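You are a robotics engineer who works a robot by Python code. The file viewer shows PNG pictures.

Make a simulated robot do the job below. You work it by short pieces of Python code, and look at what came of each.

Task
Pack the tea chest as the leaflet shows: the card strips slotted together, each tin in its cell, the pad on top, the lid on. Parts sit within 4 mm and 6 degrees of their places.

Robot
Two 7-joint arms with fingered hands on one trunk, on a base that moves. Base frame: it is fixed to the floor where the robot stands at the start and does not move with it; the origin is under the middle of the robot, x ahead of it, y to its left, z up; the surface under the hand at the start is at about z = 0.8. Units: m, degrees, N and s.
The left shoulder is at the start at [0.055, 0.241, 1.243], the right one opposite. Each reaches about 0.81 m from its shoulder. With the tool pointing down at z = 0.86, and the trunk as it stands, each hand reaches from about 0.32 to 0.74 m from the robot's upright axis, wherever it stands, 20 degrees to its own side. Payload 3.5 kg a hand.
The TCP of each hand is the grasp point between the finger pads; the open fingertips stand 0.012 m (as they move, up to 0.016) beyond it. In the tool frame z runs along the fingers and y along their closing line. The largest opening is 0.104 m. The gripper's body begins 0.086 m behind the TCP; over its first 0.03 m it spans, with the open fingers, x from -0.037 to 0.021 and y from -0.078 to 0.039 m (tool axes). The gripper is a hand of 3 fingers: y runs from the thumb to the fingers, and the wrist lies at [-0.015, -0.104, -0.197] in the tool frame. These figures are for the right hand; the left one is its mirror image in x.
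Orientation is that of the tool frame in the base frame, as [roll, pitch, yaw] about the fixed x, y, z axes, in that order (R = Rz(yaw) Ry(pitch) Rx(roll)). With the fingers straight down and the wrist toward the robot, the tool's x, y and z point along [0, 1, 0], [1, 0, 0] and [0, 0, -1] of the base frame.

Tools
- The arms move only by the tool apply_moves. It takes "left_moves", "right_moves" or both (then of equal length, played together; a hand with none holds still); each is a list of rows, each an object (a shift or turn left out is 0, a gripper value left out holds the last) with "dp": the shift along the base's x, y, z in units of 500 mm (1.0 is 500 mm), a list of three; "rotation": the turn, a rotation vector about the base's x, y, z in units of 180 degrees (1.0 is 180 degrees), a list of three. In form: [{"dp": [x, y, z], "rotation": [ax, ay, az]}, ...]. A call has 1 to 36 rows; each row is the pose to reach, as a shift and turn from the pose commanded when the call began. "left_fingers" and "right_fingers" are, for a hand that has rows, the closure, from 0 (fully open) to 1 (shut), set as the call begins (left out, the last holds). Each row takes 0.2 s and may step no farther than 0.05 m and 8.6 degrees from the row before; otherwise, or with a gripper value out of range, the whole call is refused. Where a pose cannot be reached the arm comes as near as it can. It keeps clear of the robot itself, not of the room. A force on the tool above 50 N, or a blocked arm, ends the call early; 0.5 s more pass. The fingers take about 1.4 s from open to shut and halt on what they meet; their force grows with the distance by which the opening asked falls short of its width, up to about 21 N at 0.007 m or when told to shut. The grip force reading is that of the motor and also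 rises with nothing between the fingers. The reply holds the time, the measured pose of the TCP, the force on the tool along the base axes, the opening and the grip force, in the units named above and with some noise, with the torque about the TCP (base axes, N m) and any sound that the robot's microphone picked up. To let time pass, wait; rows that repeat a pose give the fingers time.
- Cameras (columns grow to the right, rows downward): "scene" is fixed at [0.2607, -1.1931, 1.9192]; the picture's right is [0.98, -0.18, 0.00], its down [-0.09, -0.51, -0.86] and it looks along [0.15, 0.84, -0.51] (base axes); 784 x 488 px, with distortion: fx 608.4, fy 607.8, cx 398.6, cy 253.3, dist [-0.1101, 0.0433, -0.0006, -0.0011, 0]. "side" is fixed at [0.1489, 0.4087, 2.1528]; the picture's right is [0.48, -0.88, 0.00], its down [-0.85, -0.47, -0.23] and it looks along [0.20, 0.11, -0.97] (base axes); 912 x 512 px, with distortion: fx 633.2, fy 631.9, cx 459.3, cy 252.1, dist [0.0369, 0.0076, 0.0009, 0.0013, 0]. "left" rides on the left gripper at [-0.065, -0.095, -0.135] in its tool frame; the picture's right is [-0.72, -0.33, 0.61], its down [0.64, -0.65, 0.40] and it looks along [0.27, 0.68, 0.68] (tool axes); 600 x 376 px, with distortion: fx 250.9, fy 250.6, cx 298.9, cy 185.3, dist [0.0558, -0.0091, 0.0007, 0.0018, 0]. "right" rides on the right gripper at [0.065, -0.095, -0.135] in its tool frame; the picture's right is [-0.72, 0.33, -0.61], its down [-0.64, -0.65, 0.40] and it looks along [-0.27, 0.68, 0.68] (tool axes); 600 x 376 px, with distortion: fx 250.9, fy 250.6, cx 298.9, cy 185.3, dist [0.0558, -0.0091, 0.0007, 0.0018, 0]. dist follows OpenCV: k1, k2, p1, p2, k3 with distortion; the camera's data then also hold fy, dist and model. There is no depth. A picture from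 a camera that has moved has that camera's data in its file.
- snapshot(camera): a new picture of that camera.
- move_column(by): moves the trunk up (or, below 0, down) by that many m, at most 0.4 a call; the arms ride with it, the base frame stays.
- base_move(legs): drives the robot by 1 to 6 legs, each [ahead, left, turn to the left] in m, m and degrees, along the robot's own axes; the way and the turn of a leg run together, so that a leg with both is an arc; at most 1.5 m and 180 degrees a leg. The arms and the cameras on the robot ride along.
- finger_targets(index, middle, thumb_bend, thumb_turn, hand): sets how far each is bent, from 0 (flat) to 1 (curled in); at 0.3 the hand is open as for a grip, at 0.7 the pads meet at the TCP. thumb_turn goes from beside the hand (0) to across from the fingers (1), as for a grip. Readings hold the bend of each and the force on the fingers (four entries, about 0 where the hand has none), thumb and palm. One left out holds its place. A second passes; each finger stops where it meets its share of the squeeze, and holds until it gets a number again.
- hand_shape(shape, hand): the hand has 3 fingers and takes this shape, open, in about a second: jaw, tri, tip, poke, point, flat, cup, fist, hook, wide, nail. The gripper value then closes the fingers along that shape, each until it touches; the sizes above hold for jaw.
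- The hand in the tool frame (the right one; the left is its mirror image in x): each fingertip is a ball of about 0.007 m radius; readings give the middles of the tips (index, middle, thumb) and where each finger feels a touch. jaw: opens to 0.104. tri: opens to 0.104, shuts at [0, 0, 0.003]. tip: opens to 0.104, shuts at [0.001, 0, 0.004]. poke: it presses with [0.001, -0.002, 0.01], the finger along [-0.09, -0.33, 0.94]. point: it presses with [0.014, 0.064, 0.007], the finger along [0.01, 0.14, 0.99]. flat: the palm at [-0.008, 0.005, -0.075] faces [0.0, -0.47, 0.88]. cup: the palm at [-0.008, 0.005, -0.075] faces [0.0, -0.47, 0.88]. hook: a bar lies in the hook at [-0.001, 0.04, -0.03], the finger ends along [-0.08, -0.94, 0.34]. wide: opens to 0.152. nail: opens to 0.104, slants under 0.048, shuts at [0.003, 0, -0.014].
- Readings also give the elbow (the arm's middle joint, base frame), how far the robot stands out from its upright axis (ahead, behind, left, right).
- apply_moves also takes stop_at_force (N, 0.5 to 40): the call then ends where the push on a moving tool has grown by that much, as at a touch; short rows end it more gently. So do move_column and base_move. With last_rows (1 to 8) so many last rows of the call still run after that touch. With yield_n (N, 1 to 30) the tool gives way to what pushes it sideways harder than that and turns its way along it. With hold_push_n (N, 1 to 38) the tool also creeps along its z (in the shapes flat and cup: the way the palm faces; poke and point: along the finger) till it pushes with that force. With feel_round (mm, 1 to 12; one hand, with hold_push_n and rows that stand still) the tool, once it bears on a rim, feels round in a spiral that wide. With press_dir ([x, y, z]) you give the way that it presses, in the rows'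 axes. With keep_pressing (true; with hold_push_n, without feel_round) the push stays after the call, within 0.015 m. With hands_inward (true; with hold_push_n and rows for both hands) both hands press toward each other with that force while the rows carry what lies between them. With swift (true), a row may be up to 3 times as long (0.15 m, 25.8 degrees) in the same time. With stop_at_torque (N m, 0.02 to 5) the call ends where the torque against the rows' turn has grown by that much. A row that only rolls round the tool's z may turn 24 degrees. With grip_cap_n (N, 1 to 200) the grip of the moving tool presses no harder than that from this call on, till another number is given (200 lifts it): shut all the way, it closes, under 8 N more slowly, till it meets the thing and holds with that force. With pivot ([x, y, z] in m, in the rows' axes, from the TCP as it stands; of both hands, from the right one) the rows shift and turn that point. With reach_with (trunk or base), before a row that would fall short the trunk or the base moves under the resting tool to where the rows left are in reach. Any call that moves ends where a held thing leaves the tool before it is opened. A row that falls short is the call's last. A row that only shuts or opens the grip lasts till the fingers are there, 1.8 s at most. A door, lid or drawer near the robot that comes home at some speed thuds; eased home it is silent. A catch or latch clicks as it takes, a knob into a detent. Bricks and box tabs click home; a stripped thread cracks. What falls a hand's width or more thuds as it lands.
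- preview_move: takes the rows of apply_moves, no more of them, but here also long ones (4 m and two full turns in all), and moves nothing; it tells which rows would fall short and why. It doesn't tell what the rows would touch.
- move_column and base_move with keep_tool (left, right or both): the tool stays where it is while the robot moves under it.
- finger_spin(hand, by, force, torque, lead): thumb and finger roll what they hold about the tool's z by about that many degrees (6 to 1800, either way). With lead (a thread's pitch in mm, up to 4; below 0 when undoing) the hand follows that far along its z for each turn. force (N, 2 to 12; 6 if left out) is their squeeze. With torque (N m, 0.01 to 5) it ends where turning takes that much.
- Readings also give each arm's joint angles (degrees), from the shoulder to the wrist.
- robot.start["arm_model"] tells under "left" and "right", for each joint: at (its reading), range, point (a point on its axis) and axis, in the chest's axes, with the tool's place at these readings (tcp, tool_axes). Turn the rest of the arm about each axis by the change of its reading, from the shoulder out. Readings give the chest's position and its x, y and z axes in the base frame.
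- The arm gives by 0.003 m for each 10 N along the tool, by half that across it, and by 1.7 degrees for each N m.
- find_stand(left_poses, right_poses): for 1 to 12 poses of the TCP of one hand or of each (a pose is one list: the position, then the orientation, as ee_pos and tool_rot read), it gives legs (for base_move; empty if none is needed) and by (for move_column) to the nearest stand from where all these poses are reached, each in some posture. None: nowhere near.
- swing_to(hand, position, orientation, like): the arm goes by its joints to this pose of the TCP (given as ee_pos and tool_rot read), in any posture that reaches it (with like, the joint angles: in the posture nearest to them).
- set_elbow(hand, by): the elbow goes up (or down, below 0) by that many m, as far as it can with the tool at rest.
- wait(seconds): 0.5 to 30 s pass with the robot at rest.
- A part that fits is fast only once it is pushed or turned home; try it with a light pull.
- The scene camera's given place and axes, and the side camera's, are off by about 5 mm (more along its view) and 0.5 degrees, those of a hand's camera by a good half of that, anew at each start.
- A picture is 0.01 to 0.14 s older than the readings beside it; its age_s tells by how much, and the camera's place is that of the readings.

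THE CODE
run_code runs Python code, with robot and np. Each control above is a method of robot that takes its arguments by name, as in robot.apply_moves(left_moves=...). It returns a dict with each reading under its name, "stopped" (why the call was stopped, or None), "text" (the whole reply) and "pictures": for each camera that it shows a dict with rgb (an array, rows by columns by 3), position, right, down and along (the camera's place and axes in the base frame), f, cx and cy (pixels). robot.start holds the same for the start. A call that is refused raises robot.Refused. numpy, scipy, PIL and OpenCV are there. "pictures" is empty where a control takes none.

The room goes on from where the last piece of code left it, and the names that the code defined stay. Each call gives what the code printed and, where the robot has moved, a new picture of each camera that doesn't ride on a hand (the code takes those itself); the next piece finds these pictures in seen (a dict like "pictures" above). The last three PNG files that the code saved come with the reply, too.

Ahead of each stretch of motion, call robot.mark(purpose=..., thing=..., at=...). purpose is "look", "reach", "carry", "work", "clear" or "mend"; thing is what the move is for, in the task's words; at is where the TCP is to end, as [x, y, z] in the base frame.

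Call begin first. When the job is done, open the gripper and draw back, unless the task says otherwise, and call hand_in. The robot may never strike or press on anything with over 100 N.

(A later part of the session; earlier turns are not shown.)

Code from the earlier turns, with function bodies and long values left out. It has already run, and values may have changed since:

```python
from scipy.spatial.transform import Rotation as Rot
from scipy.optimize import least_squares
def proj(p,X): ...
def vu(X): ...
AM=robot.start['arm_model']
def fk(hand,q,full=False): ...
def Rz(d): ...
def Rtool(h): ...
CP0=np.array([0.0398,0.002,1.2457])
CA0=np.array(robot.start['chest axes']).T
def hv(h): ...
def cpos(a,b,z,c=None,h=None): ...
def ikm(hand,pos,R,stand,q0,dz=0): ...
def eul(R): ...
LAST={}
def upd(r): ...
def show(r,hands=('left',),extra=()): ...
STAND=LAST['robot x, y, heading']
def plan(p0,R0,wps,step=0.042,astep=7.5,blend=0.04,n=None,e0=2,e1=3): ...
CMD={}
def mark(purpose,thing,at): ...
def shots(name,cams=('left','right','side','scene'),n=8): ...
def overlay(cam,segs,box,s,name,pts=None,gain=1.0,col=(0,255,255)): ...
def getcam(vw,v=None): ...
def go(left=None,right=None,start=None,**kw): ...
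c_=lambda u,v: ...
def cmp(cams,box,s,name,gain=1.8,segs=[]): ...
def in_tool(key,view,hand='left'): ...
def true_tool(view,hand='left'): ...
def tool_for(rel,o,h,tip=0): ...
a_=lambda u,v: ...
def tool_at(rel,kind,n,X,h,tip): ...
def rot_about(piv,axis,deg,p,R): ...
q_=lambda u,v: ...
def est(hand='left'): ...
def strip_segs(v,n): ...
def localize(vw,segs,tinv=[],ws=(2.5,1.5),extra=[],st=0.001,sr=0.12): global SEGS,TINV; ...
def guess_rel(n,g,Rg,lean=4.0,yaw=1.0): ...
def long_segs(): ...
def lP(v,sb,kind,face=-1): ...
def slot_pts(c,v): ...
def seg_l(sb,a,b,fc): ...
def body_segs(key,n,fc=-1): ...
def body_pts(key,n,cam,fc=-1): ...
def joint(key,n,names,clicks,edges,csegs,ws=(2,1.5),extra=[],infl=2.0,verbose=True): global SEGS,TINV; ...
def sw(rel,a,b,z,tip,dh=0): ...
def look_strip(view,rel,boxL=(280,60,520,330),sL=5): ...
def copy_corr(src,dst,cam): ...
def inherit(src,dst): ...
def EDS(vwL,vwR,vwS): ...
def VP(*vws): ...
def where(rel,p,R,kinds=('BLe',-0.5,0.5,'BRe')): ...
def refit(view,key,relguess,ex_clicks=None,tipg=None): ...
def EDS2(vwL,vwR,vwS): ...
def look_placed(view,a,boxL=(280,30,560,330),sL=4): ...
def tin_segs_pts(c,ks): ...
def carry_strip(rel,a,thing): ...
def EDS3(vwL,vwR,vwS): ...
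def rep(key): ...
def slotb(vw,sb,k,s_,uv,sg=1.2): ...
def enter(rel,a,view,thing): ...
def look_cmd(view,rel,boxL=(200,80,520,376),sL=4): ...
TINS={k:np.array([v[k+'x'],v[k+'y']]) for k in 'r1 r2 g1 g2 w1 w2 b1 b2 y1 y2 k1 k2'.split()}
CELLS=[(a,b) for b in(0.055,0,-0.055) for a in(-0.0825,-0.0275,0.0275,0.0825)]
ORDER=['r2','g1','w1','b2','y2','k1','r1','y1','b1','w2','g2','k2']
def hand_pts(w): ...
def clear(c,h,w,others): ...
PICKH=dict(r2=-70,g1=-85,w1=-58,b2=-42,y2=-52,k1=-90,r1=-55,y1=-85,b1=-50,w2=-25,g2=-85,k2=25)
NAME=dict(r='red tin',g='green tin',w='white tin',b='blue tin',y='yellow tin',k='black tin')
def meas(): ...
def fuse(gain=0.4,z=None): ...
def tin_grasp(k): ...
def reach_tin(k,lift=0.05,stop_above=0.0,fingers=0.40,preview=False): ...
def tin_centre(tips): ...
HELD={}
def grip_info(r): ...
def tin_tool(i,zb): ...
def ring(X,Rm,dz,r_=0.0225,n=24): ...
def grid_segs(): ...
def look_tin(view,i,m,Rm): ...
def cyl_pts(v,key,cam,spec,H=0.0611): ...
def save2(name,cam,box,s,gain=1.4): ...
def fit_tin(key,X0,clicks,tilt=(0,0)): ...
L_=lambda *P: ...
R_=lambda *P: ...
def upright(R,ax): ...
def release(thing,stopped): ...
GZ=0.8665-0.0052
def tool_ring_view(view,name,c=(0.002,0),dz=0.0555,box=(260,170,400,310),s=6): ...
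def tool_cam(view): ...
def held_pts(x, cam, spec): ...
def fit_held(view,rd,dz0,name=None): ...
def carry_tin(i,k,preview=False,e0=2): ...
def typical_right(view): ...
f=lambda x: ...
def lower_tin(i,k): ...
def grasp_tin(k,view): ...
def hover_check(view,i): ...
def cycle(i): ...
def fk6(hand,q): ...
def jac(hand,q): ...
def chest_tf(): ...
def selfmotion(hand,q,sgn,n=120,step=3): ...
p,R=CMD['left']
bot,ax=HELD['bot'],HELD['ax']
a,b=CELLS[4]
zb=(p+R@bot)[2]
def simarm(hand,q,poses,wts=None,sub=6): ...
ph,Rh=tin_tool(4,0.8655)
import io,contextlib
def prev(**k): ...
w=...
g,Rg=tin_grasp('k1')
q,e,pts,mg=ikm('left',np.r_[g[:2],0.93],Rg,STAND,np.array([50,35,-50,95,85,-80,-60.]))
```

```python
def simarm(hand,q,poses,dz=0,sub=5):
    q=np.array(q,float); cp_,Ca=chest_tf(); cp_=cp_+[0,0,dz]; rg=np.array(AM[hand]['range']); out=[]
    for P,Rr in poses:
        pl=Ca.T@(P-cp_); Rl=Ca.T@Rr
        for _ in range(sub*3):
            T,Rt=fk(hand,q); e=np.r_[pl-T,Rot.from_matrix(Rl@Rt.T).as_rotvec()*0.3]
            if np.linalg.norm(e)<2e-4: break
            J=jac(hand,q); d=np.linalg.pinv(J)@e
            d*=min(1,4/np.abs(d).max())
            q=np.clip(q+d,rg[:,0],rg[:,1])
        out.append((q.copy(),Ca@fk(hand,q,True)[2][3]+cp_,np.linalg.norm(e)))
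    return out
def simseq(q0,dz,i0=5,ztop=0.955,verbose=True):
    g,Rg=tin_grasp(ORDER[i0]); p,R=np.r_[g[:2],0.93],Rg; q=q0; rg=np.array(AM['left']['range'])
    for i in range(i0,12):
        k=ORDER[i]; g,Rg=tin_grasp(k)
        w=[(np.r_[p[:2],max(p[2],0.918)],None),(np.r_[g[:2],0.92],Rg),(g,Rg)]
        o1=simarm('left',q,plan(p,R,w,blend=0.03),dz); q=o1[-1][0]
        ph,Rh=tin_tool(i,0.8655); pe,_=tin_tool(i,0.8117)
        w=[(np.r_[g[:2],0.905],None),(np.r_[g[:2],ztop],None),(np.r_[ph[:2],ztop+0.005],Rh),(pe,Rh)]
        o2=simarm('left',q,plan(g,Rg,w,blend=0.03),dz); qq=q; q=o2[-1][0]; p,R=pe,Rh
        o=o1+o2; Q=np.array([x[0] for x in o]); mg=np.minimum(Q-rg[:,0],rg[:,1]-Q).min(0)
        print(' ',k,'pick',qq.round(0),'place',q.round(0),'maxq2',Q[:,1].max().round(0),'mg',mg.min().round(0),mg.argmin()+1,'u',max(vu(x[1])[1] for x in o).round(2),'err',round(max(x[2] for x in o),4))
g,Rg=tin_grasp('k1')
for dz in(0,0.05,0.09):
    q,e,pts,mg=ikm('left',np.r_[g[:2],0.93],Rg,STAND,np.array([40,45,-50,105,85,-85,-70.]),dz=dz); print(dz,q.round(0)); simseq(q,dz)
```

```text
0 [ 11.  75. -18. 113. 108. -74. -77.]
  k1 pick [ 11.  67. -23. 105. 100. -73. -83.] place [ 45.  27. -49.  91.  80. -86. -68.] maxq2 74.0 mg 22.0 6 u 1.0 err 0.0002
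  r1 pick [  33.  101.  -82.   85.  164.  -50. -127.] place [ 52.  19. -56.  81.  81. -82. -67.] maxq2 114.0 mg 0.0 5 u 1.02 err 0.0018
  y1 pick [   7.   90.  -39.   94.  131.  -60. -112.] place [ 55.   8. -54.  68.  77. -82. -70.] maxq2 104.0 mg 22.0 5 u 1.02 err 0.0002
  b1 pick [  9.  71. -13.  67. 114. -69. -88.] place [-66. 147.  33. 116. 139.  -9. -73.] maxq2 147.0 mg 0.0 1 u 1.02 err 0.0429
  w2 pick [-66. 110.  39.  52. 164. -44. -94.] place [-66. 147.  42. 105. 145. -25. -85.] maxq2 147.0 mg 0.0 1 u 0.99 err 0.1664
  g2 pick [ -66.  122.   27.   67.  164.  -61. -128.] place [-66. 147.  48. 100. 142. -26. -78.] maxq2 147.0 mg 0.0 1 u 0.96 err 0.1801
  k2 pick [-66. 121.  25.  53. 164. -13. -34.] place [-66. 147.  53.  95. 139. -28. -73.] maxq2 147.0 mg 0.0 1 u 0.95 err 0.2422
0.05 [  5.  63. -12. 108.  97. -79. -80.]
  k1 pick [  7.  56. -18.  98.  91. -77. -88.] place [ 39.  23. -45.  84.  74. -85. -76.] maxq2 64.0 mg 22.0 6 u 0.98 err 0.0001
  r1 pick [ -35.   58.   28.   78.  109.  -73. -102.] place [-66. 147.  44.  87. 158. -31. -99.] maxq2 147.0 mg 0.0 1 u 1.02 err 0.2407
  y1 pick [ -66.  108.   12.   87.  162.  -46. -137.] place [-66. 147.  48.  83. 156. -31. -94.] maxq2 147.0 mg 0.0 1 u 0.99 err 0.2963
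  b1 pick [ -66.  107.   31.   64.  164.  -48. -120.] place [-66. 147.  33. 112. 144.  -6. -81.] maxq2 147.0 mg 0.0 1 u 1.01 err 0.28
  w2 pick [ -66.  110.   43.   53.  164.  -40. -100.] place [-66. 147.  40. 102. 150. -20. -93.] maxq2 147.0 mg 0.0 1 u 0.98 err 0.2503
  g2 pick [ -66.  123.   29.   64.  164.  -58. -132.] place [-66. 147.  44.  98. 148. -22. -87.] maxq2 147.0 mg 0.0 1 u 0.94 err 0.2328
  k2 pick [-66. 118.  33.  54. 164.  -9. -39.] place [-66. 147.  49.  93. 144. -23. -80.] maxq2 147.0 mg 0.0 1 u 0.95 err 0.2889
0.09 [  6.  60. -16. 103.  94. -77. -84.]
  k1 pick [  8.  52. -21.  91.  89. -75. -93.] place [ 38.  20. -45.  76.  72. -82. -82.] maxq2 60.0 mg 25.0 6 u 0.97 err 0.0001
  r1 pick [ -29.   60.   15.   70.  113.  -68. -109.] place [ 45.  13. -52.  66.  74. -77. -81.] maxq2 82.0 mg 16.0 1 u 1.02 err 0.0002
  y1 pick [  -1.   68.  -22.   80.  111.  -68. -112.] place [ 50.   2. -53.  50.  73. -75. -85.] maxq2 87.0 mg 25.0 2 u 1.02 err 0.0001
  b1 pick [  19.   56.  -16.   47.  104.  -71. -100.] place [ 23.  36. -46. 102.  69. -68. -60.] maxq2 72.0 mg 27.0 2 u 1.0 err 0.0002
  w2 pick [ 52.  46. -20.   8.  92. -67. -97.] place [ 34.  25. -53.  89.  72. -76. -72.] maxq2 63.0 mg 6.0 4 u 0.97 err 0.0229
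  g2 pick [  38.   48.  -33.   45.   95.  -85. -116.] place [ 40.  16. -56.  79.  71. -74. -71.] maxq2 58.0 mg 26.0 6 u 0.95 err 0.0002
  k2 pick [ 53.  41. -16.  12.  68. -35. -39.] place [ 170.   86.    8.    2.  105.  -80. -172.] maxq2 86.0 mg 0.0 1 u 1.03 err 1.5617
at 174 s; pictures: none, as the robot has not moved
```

```python
import time
def fkj(hand,q):
    m=AM[hand]; R=np.eye(3); t=np.zeros(3); pts=[]; axs=[]
    for i in range(7):
        a=_AX[hand][i]; p=_PT[hand][i]
        pts.append(R@p+t); axs.append(R@a)
        th=np.radians(q[i]-m['at'][i]); K=_K[hand][i]; Ri=np.eye(3)+np.sin(th)*K+(1-np.cos(th))*_K2[hand][i]
        t=R@(p-Ri@p)+t; R=R@Ri
    T=R@_TC[hand]+t; Rt=R@_TA[hand]; pts=np.array(pts); axs=np.array(axs)
    J=np.vstack([np.cross(axs,T-pts).T,axs.T*0.3])*np.pi/180
    return T,Rt,pts,J
_AX={h:[np.array(a)/np.linalg.norm(a) for a in AM[h]['axis']] for h in('left','right')}
_PT={h:[np.array(a) for a in AM[h]['point']] for h in('left','right')}
_K={h:[np.array([[0,-a[2],a[1]],[a[2],0,-a[0]],[-a[1],a[0],0]]) for a in _AX[h]] for h in _AX}
_K2={h:[k@k for k in _K[h]] for h in _AX}
_TC={h:np.array(AM[h]['tcp']) for h in _AX}; _TA={h:np.array(AM[h]['tool_axes']).T for h in _AX}
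def stand_tf(stand,dz=0):
    Rb=Rz(stand[2]); return np.array([stand[0],stand[1],dz])+Rb@CP0,Rb@CA0
def logR(M):
    v=np.array([M[2,1]-M[1,2],M[0,2]-M[2,0],M[1,0]-M[0,1]])/2; s=np.linalg.norm(v); c=(np.trace(M)-1)/2
    return v*(np.arctan2(s,c)/s) if s>1e-9 else v
def simarm(hand,q,poses,stand,dz=0):
    q=np.array(q,float); cp_,Ca=stand_tf(stand,dz); rg=np.array(AM[hand]['range']); out=[]
    for P,Rr in poses:
        pl=Ca.T@(P-cp_); Rl=Ca.T@Rr
        for _ in range(14):
            T,Rt,pts,J=fkj(hand,q); e=np.r_[pl-T,logR(Rl@Rt.T)*0.3]
            if np.linalg.norm(e)<3e-4: break
            d=J.T@np.linalg.solve(J@J.T+1e-9*np.eye(6),e)
            d*=min(1,5/np.abs(d).max())
            q=np.clip(q+d,rg[:,0],rg[:,1])
        out.append((q.copy(),Ca@pts[3]+cp_,np.linalg.norm(e)))
    return out
def simseq(q0,stand,dz,i0=5,ztop=0.955,verbose=True,PH=None,i1=12):
    PH=PH or PICKH
    gr=lambda k:(np.r_[TINS[k],GZ]-hv(PH[k]+90)*0.002,Rtool(PH[k]))
    g,Rg=gr(ORDER[i0]); p,R=np.r_[g[:2],0.93],Rg; q=q0; rg=np.array(AM['left']['range']); res=[]
    for i in range(i0,i1):
        k=ORDER[i]; g,Rg=gr(k)
        w=[(np.r_[p[:2],max(p[2],0.918)],None),(np.r_[g[:2],0.92],Rg),(g,Rg)]
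        o1=simarm('left',q,plan(p,R,w,blend=0.03),stand,dz); q=o1[-1][0]
        ph,Rh=tin_tool(i,0.8655); pe,_=tin_tool(i,0.8117)
        w=[(np.r_[g[:2],0.905],None),(np.r_[g[:2],ztop],None),(np.r_[ph[:2],ztop+0.005],Rh),(pe,Rh)]
        o2=simarm('left',q,plan(g,Rg,w,blend=0.03),stand,dz); qq=q; q=o2[-1][0]; p,R=pe,Rh
        o=o1+o2; Q=np.array([x[0] for x in o]); mg=np.minimum(Q-rg[:,0],rg[:,1]-Q).min(0)
        um=max(vu(x[1])[1] for x in o); er=max(x[2] for x in o); res.append((Q[:,1].max(),mg.min(),um,er))
        if verbose: print(' ',k,'pick',qq.round(0),'place',q.round(0),'maxq2',Q[:,1].max().round(0),'mg',mg.min().round(0),mg.argmin()+1,'u',um.round(2),'err',round(er,4))
    return np.array(res)
print(STAND,stand_tf(STAND)[0],LAST['chest position'])
g,Rg=tin_grasp('k1'); t0=time.time()
for dth in(0,12,22):
  for du in (0,0.06,0.12):
    for dz in(0,0.05):
        st=np.array(STAND,float)+np.r_[hv(110.8)[:2]*du,dth]
        q,e,pts,mg=ikm('left',np.r_[g[:2],0.93],Rg,st,np.array([40,45,-50,105,85,-85,-70.]),dz=dz)
        r=simseq(q,st,dz,verbose=False); print(dth,du,dz,'maxq2',r[:,0].round(0),'mg',r[:,1].round(0),'u',r[:,2].max().round(2),'err',r[:,3].max().round(3))
print(time.time()-t0)
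```

```text
[-0.1054, 0.5018, 7.2] [-0.0662  0.5088  1.2457] [-0.069, 0.5069, 1.246]
0 0 0 maxq2 [ 75. 114. 105. 147. 147. 147. 147.] mg [22.  0. 21.  0.  0.  0.  0.] u 1.02 err 0.242
0 0 0.05 maxq2 [ 64. 147. 147. 147. 147. 147. 147.] mg [22.  0.  0.  0.  0.  0.  0.] u 1.02 err 0.295
0 0.06 0 maxq2 [ 67. 147. 147. 147. 147. 147. 147.] mg [26.  0.  0.  0.  0.  0.  0.] u 1.08 err 0.314
0 0.06 0.05 maxq2 [ 62. 109.  92.  78.  67.  59.  61.] mg [27.  0. 17. 18. 31. 29. 21.] u 1.08 err 0.005
0 0.12 0 maxq2 [ 58. 147. 147. 147. 147. 147. 147.] mg [25.  0.  0.  0.  0.  0.  0.] u 1.14 err 0.379
0 0.12 0.05 maxq2 [ 55. 147. 147. 147. 147. 147. 147.] mg [30.  0.  0.  0.  0.  0.  0.] u 1.14 err 0.416
12 0 0 maxq2 [ 54.  99.  69.  61.  53. -23. -23.] mg [22. 22. 13. 14.  0.  0.  0.] u 1.05 err 1.424
12 0 0.05 maxq2 [ 52.  90.  67.  59.  50. -23. -23.] mg [25. 22.  7. 10.  0.  0.  0.] u 1.05 err 1.42
12 0.06 0 maxq2 [ 47.  99.  64. -23. -23. -23. -23.] mg [24. 13.  0.  0.  0.  0.  0.] u 1.11 err 1.33
12 0.06 0.05 maxq2 [45. 90. 62. 59. 50. 41. 45.] mg [23.  8.  0.  0. 28. 16.  0.] u 1.11 err 0.082
12 0.12 0 maxq2 [39. 94. 62. 62. 53. 42. 47.] mg [14.  0.  0.  0. 20.  6.  0.] u 1.17 err 0.162
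12 0.12 0.05 maxq2 [38. 86. 59. 58. 49. 38. 43.] mg [10.  0.  0.  0. 17.  1.  0.] u 1.17 err 0.215
22 0 0 maxq2 [ 41.  72.  55.  50.  42.  30. -23.] mg [21.  9.  0.  0. 14.  0.  0.] u 1.05 err 1.248
22 0 0.05 maxq2 [ 37.  66.  51. -23. -23. -23. -23.] mg [17.  0.  0.  0.  0.  0.  0.] u 1.03 err 1.337
22 0.06 0 maxq2 [ 33.  70. -21.  48.  40.  28.  36.] mg [ 9.  0.  0.  0. 14.  4.  0.] u 1.1 err 1.335
22 0.06 0.05 maxq2 [ 33.  69. -23. -23. -23. -23. -23.] mg [4. 0. 0. 0. 0. 0. 0.] u 1.1 err 1.178
22 0.12 0 maxq2 [ 27.  72. -21.  47.  37.  25.  32.] mg [0. 0. 0. 0. 5. 0. 0.] u 1.17 err 0.53
22 0.12 0.05 maxq2 [ 26. -21.  47. -23. -23. -23.  23.] mg [0. 0. 0. 0. 0. 0. 0.] u 1.1 err 1.106
19.862793445587158
at 174 s; pictures: none, as the robot has not moved
```

```python
def simcycle(q,p,R,i,h,stand,dz,ztop=0.95):
    k=ORDER[i]; g,Rg=np.r_[TINS[k],GZ]-hv(h+90)*0.002,Rtool(h); rg=np.array(AM['left']['range'])
    w=[(np.r_[p[:2],max(p[2],0.918)],None),(np.r_[g[:2],0.92],Rg),(g,Rg)]
    o1=simarm('left',q,plan(p,R,w,blend=0.03),stand,dz); qq=o1[-1][0]
    ph,Rh=tin_tool(i,0.8655); pe,_=tin_tool(i,0.8117)
    w=[(np.r_[g[:2],0.905],None),(np.r_[g[:2],ztop],None),(np.r_[ph[:2],ztop+0.005],Rh),(pe,Rh)]
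    o2=simarm('left',qq,plan(g,Rg,w,blend=0.03),stand,dz); o=o1+o2
    Q=np.array([x[0] for x in o]); mg=np.minimum(Q-rg[:,0],rg[:,1]-Q).min(0)
    return dict(qp=qq,q=o2[-1][0],p=pe,R=Rh,q2=Q[:,1].max(),mg=mg.min(),j=mg.argmin()+1,u=max(vu(x[1])[1] for x in o),er=max(x[2] for x in o),n=len(o))
for dz in (0,0.04):
  print('dz',dz)
  for i in range(6,12):
    pe,Rh=tin_tool(i-1,0.8117); q=ikm('left',pe,Rh,STAND,np.array([48,20,-45,80,80,-88,-68.]),dz=dz)[0]
    s=''
    for h in (-150,-135,-120,-106,-90,-70,-50,-30,-10,10,30):
        r=simcycle(q,pe,Rh,i,h,STAND,dz); s+=f" | {h}: {r['q2']:.0f}/{r['mg']:.0f}j{r['j']}" + ('X' if r['er']>0.003 else '')
    print(ORDER[i],s)
```

```text
dz 0
r1  | -150: 95/6j6 | -135: 99/10j6 | -120: 147/0j1X | -106: 147/0j1X | -90: 147/0j1X | -70: 147/0j1X | -50: 147/0j1X | -30: 147/0j1X | -10: 147/0j1X | 10: 147/0j1X | 30: 147/0j1X
y1  | -150: 75/1j6 | -135: 78/8j6 | -120: 83/14j6 | -106: 147/0j1X | -90: 147/0j1X | -70: 147/0j1X | -50: 147/0j1X | -30: 147/0j1X | -10: 147/0j1X | 10: 79/4j4 | 30: 68/0j4X
b1  | -150: 69/0j6X | -135: 71/0j6X | -120: 72/0j6 | -106: 75/6j6 | -90: 79/16j6 | -70: 85/19j4 | -50: 94/18j4 | -30: 101/18j4 | -10: 105/16j4 | 10: 109/14j4 | 30: 147/0j1X
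w2  | -150: 56/0j6X | -135: 56/0j6X | -120: 55/0j1X | -106: 56/0j6X | -90: 58/0j1X | -70: 61/10j4X | -50: 63/0j1X | -30: 67/22j4 | -10: 70/22j4 | 10: 70/21j4 | 30: 67/20j4
g2  | -150: 56/0j6X | -135: 57/0j6X | -120: 56/0j6 | -106: 58/5j6 | -90: 62/15j6 | -70: 67/23j6 | -50: 72/24j6 | -30: 75/24j6 | -10: 75/23j4 | 10: 68/18j4 | 30: 59/13j4
k2  | -150: 42/0j6X | -135: 42/0j1X | -120: 44/0j1X | -106: 45/0j1X | -90: 48/3j6X | -70: 50/10j6X | -50: 53/11j4X | -30: 56/11j4X | -10: 59/11j4X | 10: 62/25j6 | 30: 61/25j6
dz 0.04
r1  | -150: 88/9j7 | -135: 91/15j6 | -120: 97/18j6 | -106: 147/0j1X | -90: 147/0j1X | -70: 147/0j1X | -50: 147/0j1X | -30: 147/0j1X | -10: 147/0j1X | 10: 147/0j1X | 30: 77/9j4
y1  | -150: 73/6j6 | -135: 75/13j6 | -120: 79/19j6 | -106: 85/22j6 | -90: 147/0j1X | -70: 147/0j1X | -50: 147/0j1X | -30: 147/0j1X | -10: 147/0j1X | 10: 73/8j4 | 30: 62/3j4
b1  | -150: 66/0j7X | -135: 58/0j1X | -120: 61/0j1X | -106: 73/10j6 | -90: 77/19j6 | -70: 82/22j4 | -50: 89/22j4 | -30: 96/20j5 | -10: 101/19j4 | 10: 104/18j4 | 30: 147/0j1X
w2  | -150: 51/0j1X | -135: 52/0j1X | -120: 54/0j1X | -106: 55/3j6X | -90: 57/7j6X | -70: 60/11j4X | -50: 62/14j4X | -30: 66/17j4 | -10: 69/26j4 | 10: 71/25j4 | 30: 68/24j4
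g2  | -150: 52/0j6X | -135: 52/0j6X | -120: 53/3j6 | -106: 56/9j6 | -90: 60/19j6 | -70: 65/27j6 | -50: 69/28j6 | -30: 73/28j6 | -10: 72/26j4 | 10: 64/21j4 | 30: 56/17j4
k2  | -150: 39/0j6X | -135: 40/0j6X | -120: 42/3j6X | -106: 44/0j1X | -90: 46/7j6X | -70: 48/0j1X | -50: 51/12j4X | -30: 54/13j4X | -10: 56/0j1X | 10: 85/0j1X | 30: 59/29j6
at 174 s; pictures: none, as the robot has not moved
```

```python
def swing_path(hand,q0,q1,stand,dz=0,n=11):
    cp_,Ca=stand_tf(stand,dz)
    for s in np.linspace(0,1,n):
        T,Rt,pts,J=fkj(hand,np.array(q0)*(1-s)+np.array(q1)*s); P=Ca@T+cp_; Rw=Ca@Rt
        print('  ',round(s,1),vu(P).round(3),'tilt',round(np.degrees(np.arccos(-Rw[2,2]))),'elb',vu(Ca@pts[3]+cp_).round(2),'wr',vu(Ca@pts[5]+cp_).round(2))
g,Rg=tin_grasp('k1')
for dz,z0 in((0,0.92),(0.04,0.96)):
    q0=np.array(LAST['left_joint angles'])
    for like in([40,45,-50,105,85,-85,-70.],[5,55,0,110,92,-95,-75.]):
        q1=ikm('left',np.r_[g[:2],0.93],Rg,STAND,np.array(like),dz=dz)[0]; print(dz,q1.round(0)); swing_path('left',q0,q1,STAND,dz)
# rows instead
p,R=CMD['left']
for dz in(0,0.04):
    w=[(np.r_[g[:2],0.925+dz],Rg),(g,Rg)]
    o=simarm('left',LAST['left_joint angles'],plan(p+[0,0,dz],R,w,blend=0.03),STAND,dz); print(dz,o[-1][0].round(0),vu(o[-1][1]).round(3))
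    for qq,e in selfmotion('left',o[-1][0],-1,n=70)[::7]: print('     ',qq.round(0),(vu(e)+[0,0,dz]).round(3))
```

```text
0 [ 11.  75. -18. 113. 108. -74. -77.]
   0.0 [0.491 0.551 0.92 ] tilt 1 elb [0.47 0.85 1.3 ] wr [0.54 0.64 1.12]
   0.1 [0.521 0.611 0.936] tilt 5 elb [0.45 0.88 1.32] wr [0.56 0.69 1.14]
   0.2 [0.538 0.667 0.952] tilt 9 elb [0.42 0.91 1.33] wr [0.56 0.74 1.16]
   0.3 [0.544 0.716 0.965] tilt 11 elb [0.39 0.94 1.33] wr [0.56 0.78 1.18]
   0.4 [0.54  0.755 0.972] tilt 12 elb [0.36 0.97 1.32] wr [0.55 0.82 1.19]
   0.5 [0.53  0.783 0.972] tilt 11 elb [0.34 0.99 1.31] wr [0.54 0.85 1.19]
   0.6 [0.516 0.798 0.968] tilt 10 elb [0.31 1.   1.29] wr [0.54 0.87 1.18]
   0.7 [0.503 0.802 0.959] tilt 7 elb [0.3  1.01 1.26] wr [0.53 0.88 1.17]
   0.8 [0.491 0.794 0.948] tilt 5 elb [0.29 1.02 1.23] wr [0.52 0.88 1.15]
   0.9 [0.481 0.776 0.938] tilt 2 elb [0.29 1.01 1.19] wr [0.52 0.86 1.14]
   1.0 [0.475 0.75  0.93 ] tilt 1 elb [0.3  1.   1.16] wr [0.53 0.84 1.13]
0 [  5.  60.  -1. 113.  98. -90. -74.]
   0.0 [0.491 0.551 0.92 ] tilt 1 elb [0.47 0.85 1.3 ] wr [0.54 0.64 1.12]
   0.1 [0.521 0.612 0.94 ] tilt 4 elb [0.44 0.89 1.31] wr [0.56 0.69 1.14]
   0.2 [0.536 0.668 0.958] tilt 8 elb [0.41 0.92 1.32] wr [0.56 0.74 1.17]
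   0.3 [0.54  0.717 0.97 ] tilt 10 elb [0.38 0.95 1.32] wr [0.56 0.79 1.18]
   0.4 [0.535 0.757 0.977] tilt 10 elb [0.35 0.98 1.3 ] wr [0.55 0.82 1.19]
   0.5 [0.523 0.786 0.977] tilt 10 elb [0.32 1.   1.28] wr [0.54 0.85 1.19]
   0.6 [0.51  0.802 0.97 ] tilt 8 elb [0.3  1.01 1.25] wr [0.53 0.87 1.18]
   0.7 [0.496 0.806 0.96 ] tilt 6 elb [0.28 1.02 1.21] wr [0.52 0.88 1.17]
   0.8 [0.485 0.797 0.948] tilt 4 elb [0.27 1.01 1.17] wr [0.52 0.88 1.15]
   0.9 [0.478 0.778 0.937] tilt 2 elb [0.27 1.   1.13] wr [0.52 0.87 1.14]
   1.0 [0.475 0.75  0.93 ] tilt 1 elb [0.28 0.98 1.09] wr [0.53 0.84 1.13]
0.04 [  6.  66. -13. 109.  99. -79. -79.]
   0.0 [0.491 0.551 0.96 ] tilt 1 elb [0.47 0.85 1.34] wr [0.54 0.64 1.16]
   0.1 [0.524 0.615 0.975] tilt 5 elb [0.45 0.88 1.35] wr [0.56 0.7  1.18]
   0.2 [0.542 0.674 0.989] tilt 9 elb [0.42 0.92 1.36] wr [0.57 0.75 1.2 ]
   0.3 [0.548 0.727 0.998] tilt 11 elb [0.39 0.95 1.36] wr [0.56 0.79 1.21]
   0.4 [0.543 0.769 1.001] tilt 12 elb [0.36 0.98 1.35] wr [0.56 0.83 1.22]
   0.5 [0.532 0.799 0.997] tilt 12 elb [0.33 1.   1.33] wr [0.54 0.86 1.21]
   0.6 [0.517 0.815 0.987] tilt 10 elb [0.3  1.01 1.3 ] wr [0.53 0.88 1.2 ]
   0.7 [0.502 0.817 0.972] tilt 8 elb [0.29 1.02 1.27] wr [0.53 0.89 1.18]
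   0.8 [0.49  0.806 0.956] tilt 5 elb [0.28 1.01 1.23] wr [0.52 0.89 1.16]
   0.9 [0.48  0.783 0.941] tilt 3 elb [0.28 1.   1.19] wr [0.52 0.87 1.14]
   1.0 [0.475 0.75  0.93 ] tilt 1 elb [0.29 0.99 1.15] wr [0.53 0.84 1.13]
0.04 [  3.  55.  -2. 109.  92. -90. -78.]
   0.0 [0.491 0.551 0.96 ] tilt 1 elb [0.47 0.85 1.34] wr [0.54 0.64 1.16]
   0.1 [0.524 0.616 0.978] tilt 5 elb [0.44 0.89 1.35] wr [0.56 0.7  1.18]
   0.2 [0.542 0.677 0.993] tilt 9 elb [0.41 0.93 1.36] wr [0.57 0.75 1.2 ]
   0.3 [0.547 0.73  1.003] tilt 11 elb [0.38 0.96 1.35] wr [0.56 0.8  1.22]
   0.4 [0.541 0.774 1.006] tilt 12 elb [0.35 0.99 1.33] wr [0.55 0.84 1.22]
   0.5 [0.528 0.805 1.001] tilt 11 elb [0.31 1.01 1.31] wr [0.54 0.87 1.21]
   0.6 [0.513 0.821 0.989] tilt 10 elb [0.29 1.02 1.27] wr [0.53 0.89 1.2 ]
   0.7 [0.498 0.823 0.973] tilt 8 elb [0.27 1.02 1.23] wr [0.52 0.9  1.18]
   0.8 [0.486 0.81  0.956] tilt 5 elb [0.26 1.01 1.19] wr [0.52 0.89 1.16]
   0.9 [0.478 0.785 0.94 ] tilt 2 elb [0.26 0.99 1.15] wr [0.52 0.87 1.14]
   1.0 [0.475 0.75  0.93 ] tilt 1 elb [0.27 0.96 1.11] wr [0.53 0.84 1.13]
0 [ -66.  110.   28.  106.  138.  -40. -104.] [0.375 0.972 1.256]
      [ -67.  109.   30.  106.  137.  -41. -103.] [0.369 0.972 1.254]
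      [-78. 105.  44. 106. 129. -45. -97.] [0.356 0.982 1.235]
      [-90. 103.  60. 106. 124. -48. -94.] [0.346 0.987 1.22 ]
      [-103.  102.   75.  106.  120.  -51.  -92.] [0.338 0.99  1.208]
      [-117.  101.   91.  106.  117.  -54.  -90.] [0.331 0.992 1.197]
      [-130.  102.  106.  106.  114.  -56.  -88.] [0.325 0.993 1.186]
      [-144.  103.  122.  106.  111.  -59.  -87.] [0.317 0.994 1.173]
      [-156.  105.  137.  106.  107.  -63.  -85.] [0.308 0.993 1.156]
      [-167.  110.  152.  106.  102.  -69.  -84.] [0.296 0.989 1.131]
      [-175.  118.  166.  106.   96.  -79.  -82.] [0.28  0.976 1.095]
0.04 [ -66.  121.   19.  101.  161.  -32. -125.] [0.413 0.937 1.309]
      [ -67.  120.   20.  101.  159.  -33. -123.] [0.408 0.938 1.307]
      [ -72.  115.   30.  101.  146.  -36. -113.] [0.392 0.954 1.29 ]
      [ -80.  110.   43.  101.  136.  -39. -105.] [0.377 0.966 1.272]
      [ -91.  107.   57.  100.  128.  -43. -100.] [0.365 0.974 1.255]
      [-104.  106.   73.  100.  123.  -47.  -97.] [0.355 0.979 1.24 ]
      [-116.  105.   88.  100.  118.  -50.  -95.] [0.345 0.982 1.227]
      [-129.  106.  104.  100.  114.  -53.  -93.] [0.337 0.984 1.213]
      [-142.  107.  119.  100.  110.  -57.  -91.] [0.327 0.984 1.197]
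      [-154.  110.  135.  100.  105.  -62.  -89.] [0.316 0.982 1.178]
      [-164.  115.  150.  100.   99.  -68.  -87.] [0.302 0.976 1.151]
at 174 s; pictures: none, as the robot has not moved
```

```python
mark('carry',NAME['y'],tin_tool(4,0.8117)[0])
r=upd(robot.move_column(by=-0.045,keep_tool='both')); show(r,('left','right')); print(r['chest position'],r['chest axes'])
m,Rm=meas(); print('meas-cmd',((m-CMD['left'][0])*1000).round(1))
CMD['left']=(m,Rm)
e=hover_check('H4b',4)
p,R=CMD['left']; bot,ax=HELD['bot'],HELD['ax']; a,b=CELLS[4]; zb=(p+R@bot)[2]
w=[(cpos(a+0.0003,b,min(zb-0.004,0.8585))-R@bot,R),(cpos(a+0.0003,b,0.8117-0.0025)-R@bot,R)]
print(prev(left=w,start={'left':(p,R)},pk=dict(step=0.006,astep=2.5,blend=0.002,e0=1,e1=1)))
```

```text
t 175.6 stopped: None
  left [0.2602, 0.6884, 0.9219] [180.0, 0.1, 0.1] F [0.4, 0.2, -0.1] T [-0.03, 0.01, -0.02] w 0.0392 gf 9.6 ff [5.5, 2.3, 0.1, 0.0, 7.7, 0.0]
   q [-55.9, 138.2, 38.7, 116.3, 140.2, -28.0, -69.2] elb [0.1279, 0.9642, 1.2848]
  right [0.5044, 0.4259, 0.9733] [166.6, -6.9, -176.4] F [0.3, -0.3, -0.2] T [0.0, 0.04, 0.0] w 0.1038 gf 0.1 ff [0.1, 0.0, 0.0, 0.0, 0.0, 0.1]
   q [72.5, 15.3, -24.3, 42.5, 80.2, -96.7, -69.5] elb [0.2724, 0.2412, 1.0962]
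[-0.058, 0.5089, 1.2025] [[0.9837, 0.124, -0.1306], [-0.1251, 0.9921, 0.0], [0.1295, 0.0163, 0.9914]]
meas-cmd [-0.6 -0.6 -1.5]
   meas-cmd mm [0. 0. 0.] rot [0. 0. 0.]
   held: grip [2.  0.8] bottom [ 3.1  0.7 58.2] tilt [ 1.1 -0.2] edges 47 rms 0.46 ff [5.5, 2.3, 0.1, 0.0, 7.7, 0.0]
   hover t 175.6 bottom - cell mm [ 1.2 -1.6 51.2] q [-55.9, 138.2, 38.7, 116.3, 140.2, -28.0, -69.2]
10 rows every row is in reach
at 176 s; pictures: scene, side, a.png, b.png
```

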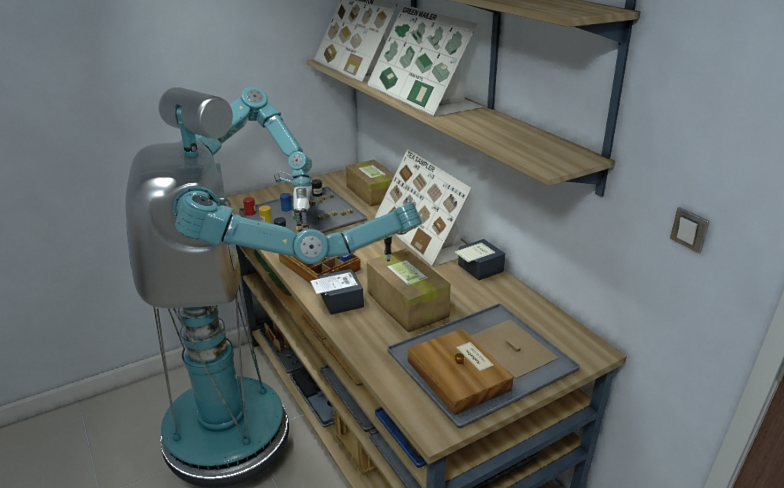

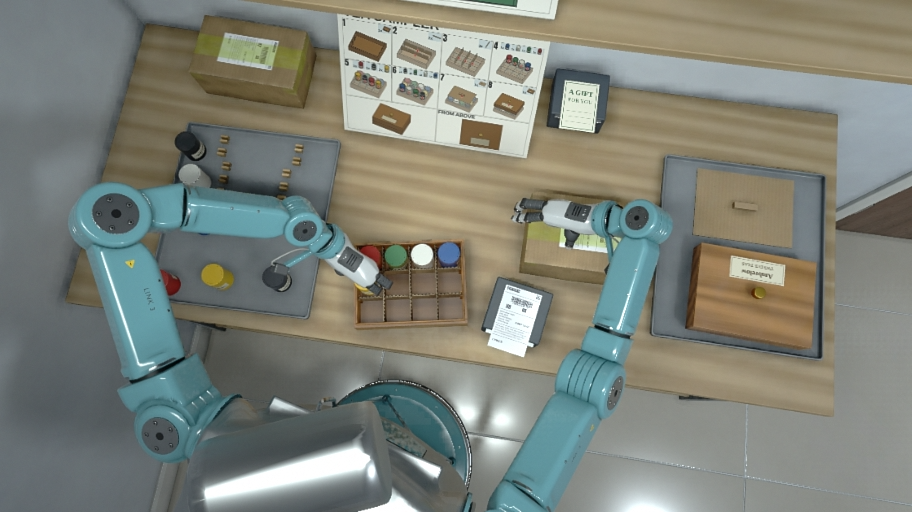

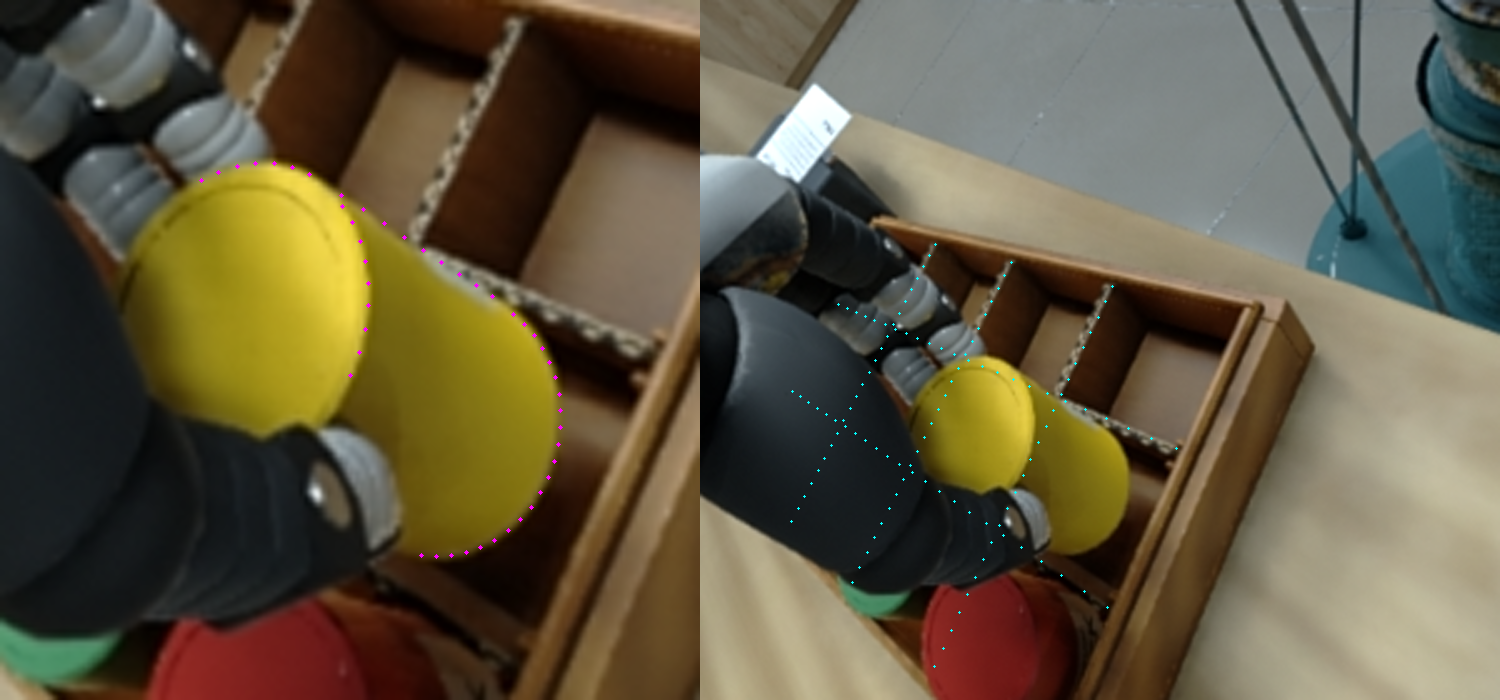

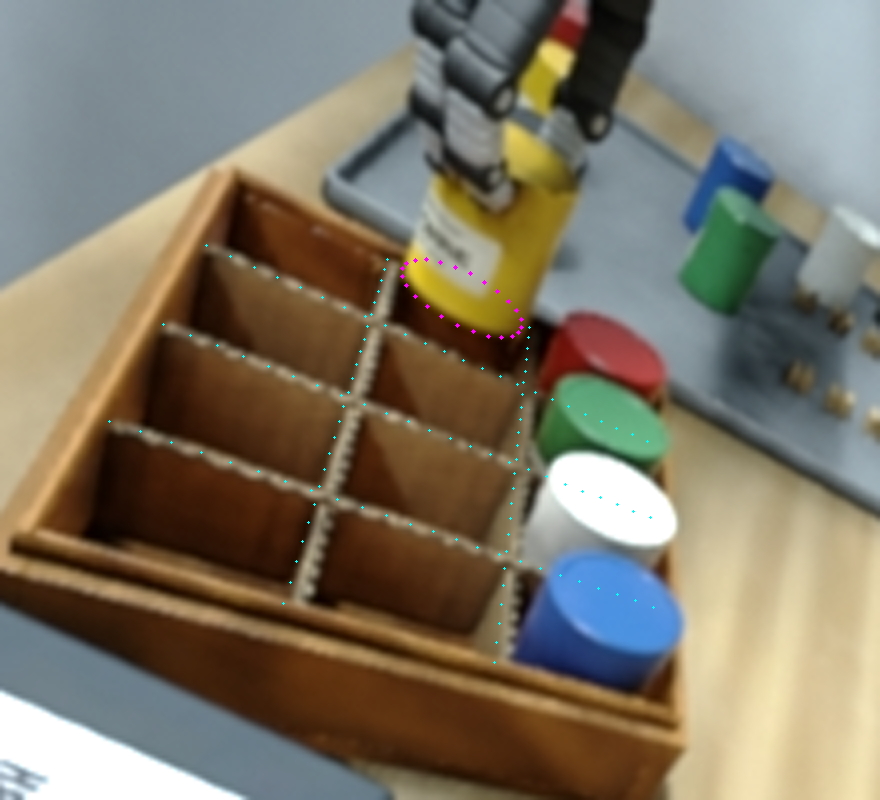

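```python
r,e=lower_tin(4,'y2'); assert abs(e[2])<3
release(NAME['y'],bool(r['stopped']))
shots('P4',('left','right'),n=4); typical_right('P4')
overlay(getcam(('P4','right')),[],(60,0,280,200),4,'b.png',gain=1.4)
print(LAST['left_joint angles'])
```

```text
lowered t 178.6 stopped True bottom-cell mm [ 1.3 -1.1 -0.8] F [-0.3, 0.3, 0.5] ff [5.6, 2.3, 0.0, 0.1, 8.1, 0.0]
   released; meas-cmd [-1.1 -1.   1.9] F [0.4, 0.4, 0.1] w 0.0616 t 180.0
[-65.2, 139.6, 39.3, 112.4, 137.3, -23.8, -71.9]
at 180 s; pictures: scene, side, b.png
```

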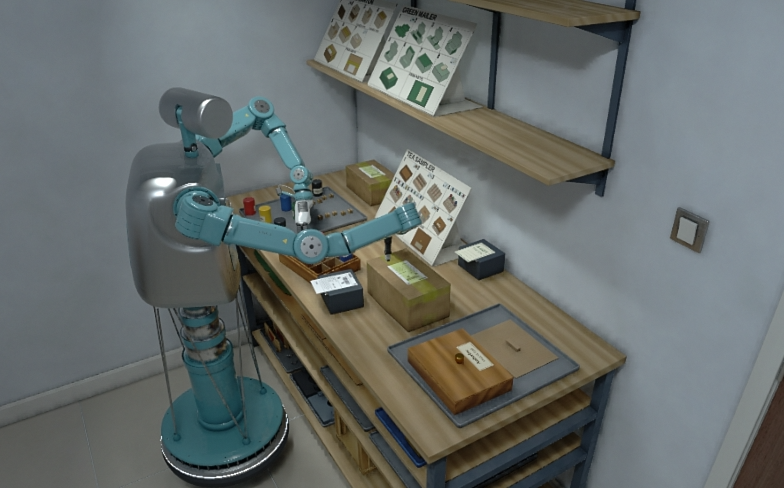

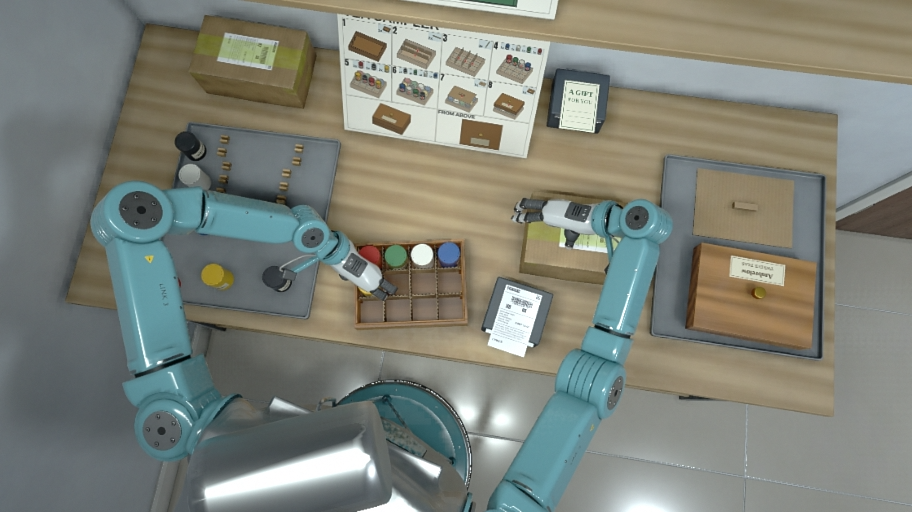

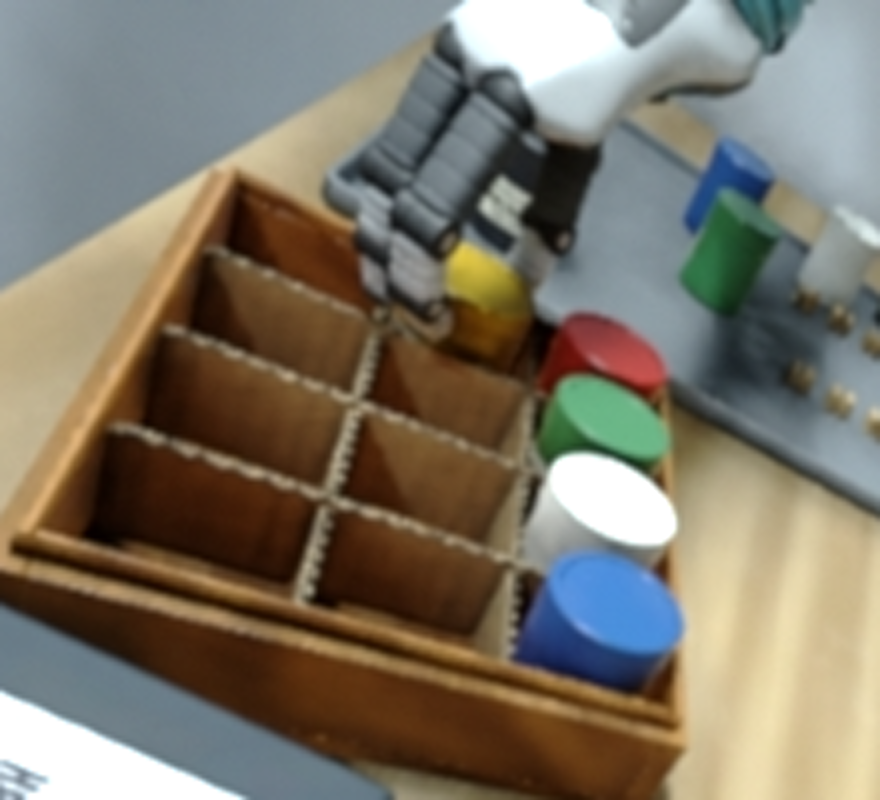

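```python
p0,_=meas()
mark('clear',NAME['y'],p0+[0,0,0.085])
r=upd(robot.move_column(by=0.085,keep_tool='right')); show(r,('left','right')); print(r['chest position'],r['chest axes'])
m,Rm=meas(); CMD['left']=(m,Rm); print((m-p0).round(4))
def stand_tf(stand,dz=0):
    if stand is None: return chest_tf()
    Rb=Rz(stand[2]); return np.array([stand[0],stand[1],dz])+Rb@CP0,Rb@CA0
def ikn(hand,pos,R,q0,stand=None,dz=0):
    cp_,Ca=stand_tf(stand,dz); pl=Ca.T@(np.array(pos)-cp_); Rl=Ca.T@R; rg=np.array(AM[hand]['range']); q0=np.array(q0,float)
    def f(q):
        T,Rt,pts,J=fkj(hand,q); return np.r_[(T-pl)*1000,Rot.from_matrix(Rt@Rl.T).as_rotvec()*300,(q-q0)*0.005,0.03*np.maximum(0,rg[:,0]+20-q),0.03*np.maximum(0,q-rg[:,1]+20)]
    r=least_squares(f,np.clip(q0,rg[:,0]+1,rg[:,1]-1),bounds=(rg[:,0],rg[:,1]),max_nfev=40)
    return r.x,np.linalg.norm(r.fun[:6])
g,Rg=tin_grasp('k1'); q1,er=ikn('left',np.r_[g[:2],0.92],Rg,[3,55,-2,109,92,-90,-78]); print(q1.round(0),er)
swing_path('left',LAST['left_joint angles'],q1,None)
PH=dict(PICKH); PH.update(r1=-130,y1=-120,b1=-80,w2=-15,g2=-70,k2=28)
simseq(q1,None,0,PH=PH,ztop=0.95);
```

```text
t 181.5 stopped: None
  left [0.2605, 0.6899, 0.9154] [179.9, -0.4, 0.0] F [0.0, -0.4, 0.0] T [0.01, -0.02, -0.02] w 0.062 gf 0.0 ff [0.0, 0.1, 0.0, 0.1, 0.1, 0.0]
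   q [-66.8, 141.2, 38.4, 109.5, 143.4, -24.3, -77.7] elb [0.1385, 0.9515, 1.3009]
  right [0.5041, 0.4256, 0.9731] [166.6, -6.9, -176.3] F [-0.4, 0.6, 0.1] T [-0.01, -0.02, 0.01] w 0.1038 gf 0.1 ff [0.0, 0.0, 0.0, 0.0, 0.0, 0.1]
   q [75.0, 10.8, -25.8, 22.2, 78.4, -92.0, -83.3] elb [0.2689, 0.2638, 1.1667]
  # right hand out of reach, approached as far as the arm can: row 1
[-0.0703, 0.5078, 1.2478] [[0.9875, 0.1245, -0.0965], [-0.1251, 0.9922, 0.0], [0.0958, 0.012, 0.9953]]
[0.0011 0.0014 0.0458]
[  6.  57.  -1. 111.  95. -92. -75.] 3.9744892963371714e-05
   0.0 [0.489 0.554 0.915] tilt 1 elb [0.47 0.84 1.3 ] wr [0.54 0.65 1.11]
   0.1 [0.52  0.615 0.937] tilt 4 elb [0.44 0.88 1.32] wr [0.56 0.7  1.14]
   0.2 [0.536 0.673 0.956] tilt 8 elb [0.41 0.92 1.32] wr [0.56 0.75 1.16]
   0.3 [0.54  0.724 0.969] tilt 9 elb [0.38 0.96 1.32] wr [0.56 0.8  1.18]
   0.4 [0.533 0.765 0.975] tilt 10 elb [0.34 0.98 1.3 ] wr [0.55 0.83 1.19]
   0.5 [0.521 0.794 0.973] tilt 9 elb [0.31 1.   1.28] wr [0.54 0.86 1.18]
   0.6 [0.507 0.81  0.965] tilt 8 elb [0.29 1.01 1.24] wr [0.53 0.88 1.18]
   0.7 [0.494 0.813 0.953] tilt 6 elb [0.27 1.02 1.2 ] wr [0.52 0.89 1.16]
   0.8 [0.483 0.802 0.939] tilt 4 elb [0.27 1.01 1.16] wr [0.52 0.89 1.14]
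   0.9 [0.477 0.781 0.928] tilt 2 elb [0.27 0.99 1.12] wr [0.52 0.87 1.13]
   1.0 [0.475 0.75  0.92 ] tilt 1 elb [0.28 0.97 1.08] wr [0.53 0.84 1.12]
  k1 pick [  4.  53.  -5. 105.  89. -88. -82.] place [ 40.  22. -40.  90.  74. -92. -70.] maxq2 57.0 mg 15.0 6 u 0.97 err 0.0003
  r1 pick [  -4.   75.   -8.   78.   98. -101. -149.] place [-66. 147.  47.  89. 154. -35. -92.] maxq2 147.0 mg 0.0 1 u 1.02 err 0.1919
  y1 pick [ -61.  110.   18.   89.  138.  -66. -141.] place [-66. 147.  51.  84. 151. -36. -87.] maxq2 147.0 mg 0.0 1 u 1.0 err 0.2539
  b1 pick [ -66.  115.   27.   52.  164.  -72. -135.] place [-66. 147.  31. 116. 150.  -8. -83.] maxq2 147.0 mg 0.0 1 u 0.99 err 0.239
  w2 pick [-66. 108.  37.  59. 164. -34. -85.] place [-66. 147.  42. 105. 146. -24. -86.] maxq2 147.0 mg 0.0 1 u 1.0 err 0.1419
  g2 pick [ -66.  116.   28.   73.  164.  -51. -117.] place [-66. 147.  48. 100. 143. -26. -79.] maxq2 147.0 mg 0.0 1 u 0.97 err 0.1837
  k2 pick [-66. 123.  21.  53. 164. -11. -28.] place [-66. 147.  53.  94. 140. -28. -74.] maxq2 147.0 mg 0.0 1 u 0.95 err 0.2455
at 181 s; pictures: scene, side
```

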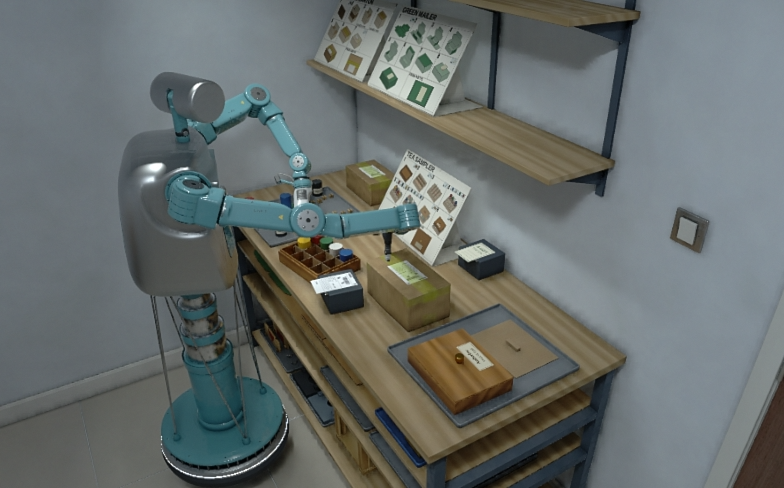

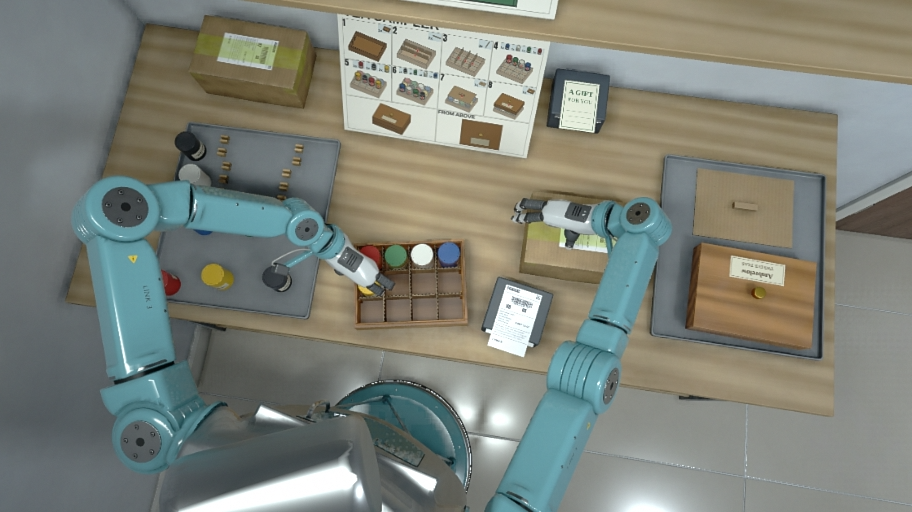

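```python
g,Rg=tin_grasp('k1'); mark('reach',NAME['k'],g)
q1,er=ikn('left',np.r_[g[:2],0.925],Rg,[8,57,-6,110,95,-88,-77]); print(q1.round(0))
r=upd(robot.swing_to(hand='left',position=[float(x) for x in np.r_[g[:2],0.925]],orientation=[float(x) for x in eul(Rg)],like=[float(x) for x in q1])); show(r)
m,Rm=meas(); print(((m-np.r_[g[:2],0.925])*1000).round(1)); CMD['left']=(np.r_[g[:2],0.925],Rg); fuse()
shots('K1',('left',),n=4); c=getcam(('K1','left'))
overlay(c,[],(150,60,500,376),3,'a.png',gain=1.4,pts=proj(c,np.array([np.r_[TINS['k1']+0.0227*hv(t)[:2],0.8665] for t in range(0,360,15)])))
```

```text
[  6.  60.  -3. 111.  97. -89. -75.]
t 184.5 stopped: None
  left [0.1777, 0.8699, 0.924] [-179.9, 0.1, -0.1] F [0.2, -0.5, 0.3] T [-0.02, -0.02, -0.02] w 0.0621 gf 0.2 ff [0.0, 0.0, 0.0, 0.0, 0.0, 0.0]
   q [6.4, 61.2, -3.9, 111.1, 97.7, -88.3, -74.9] elb [-0.0818, 1.0117, 1.0985]
[ 1.1  1.1 -0.1]
   meas-cmd mm [ 1.1  1.1 -0.1] rot [ 0.2  0.1 -0.1]
at 184 s; pictures: scene, side, a.png
```

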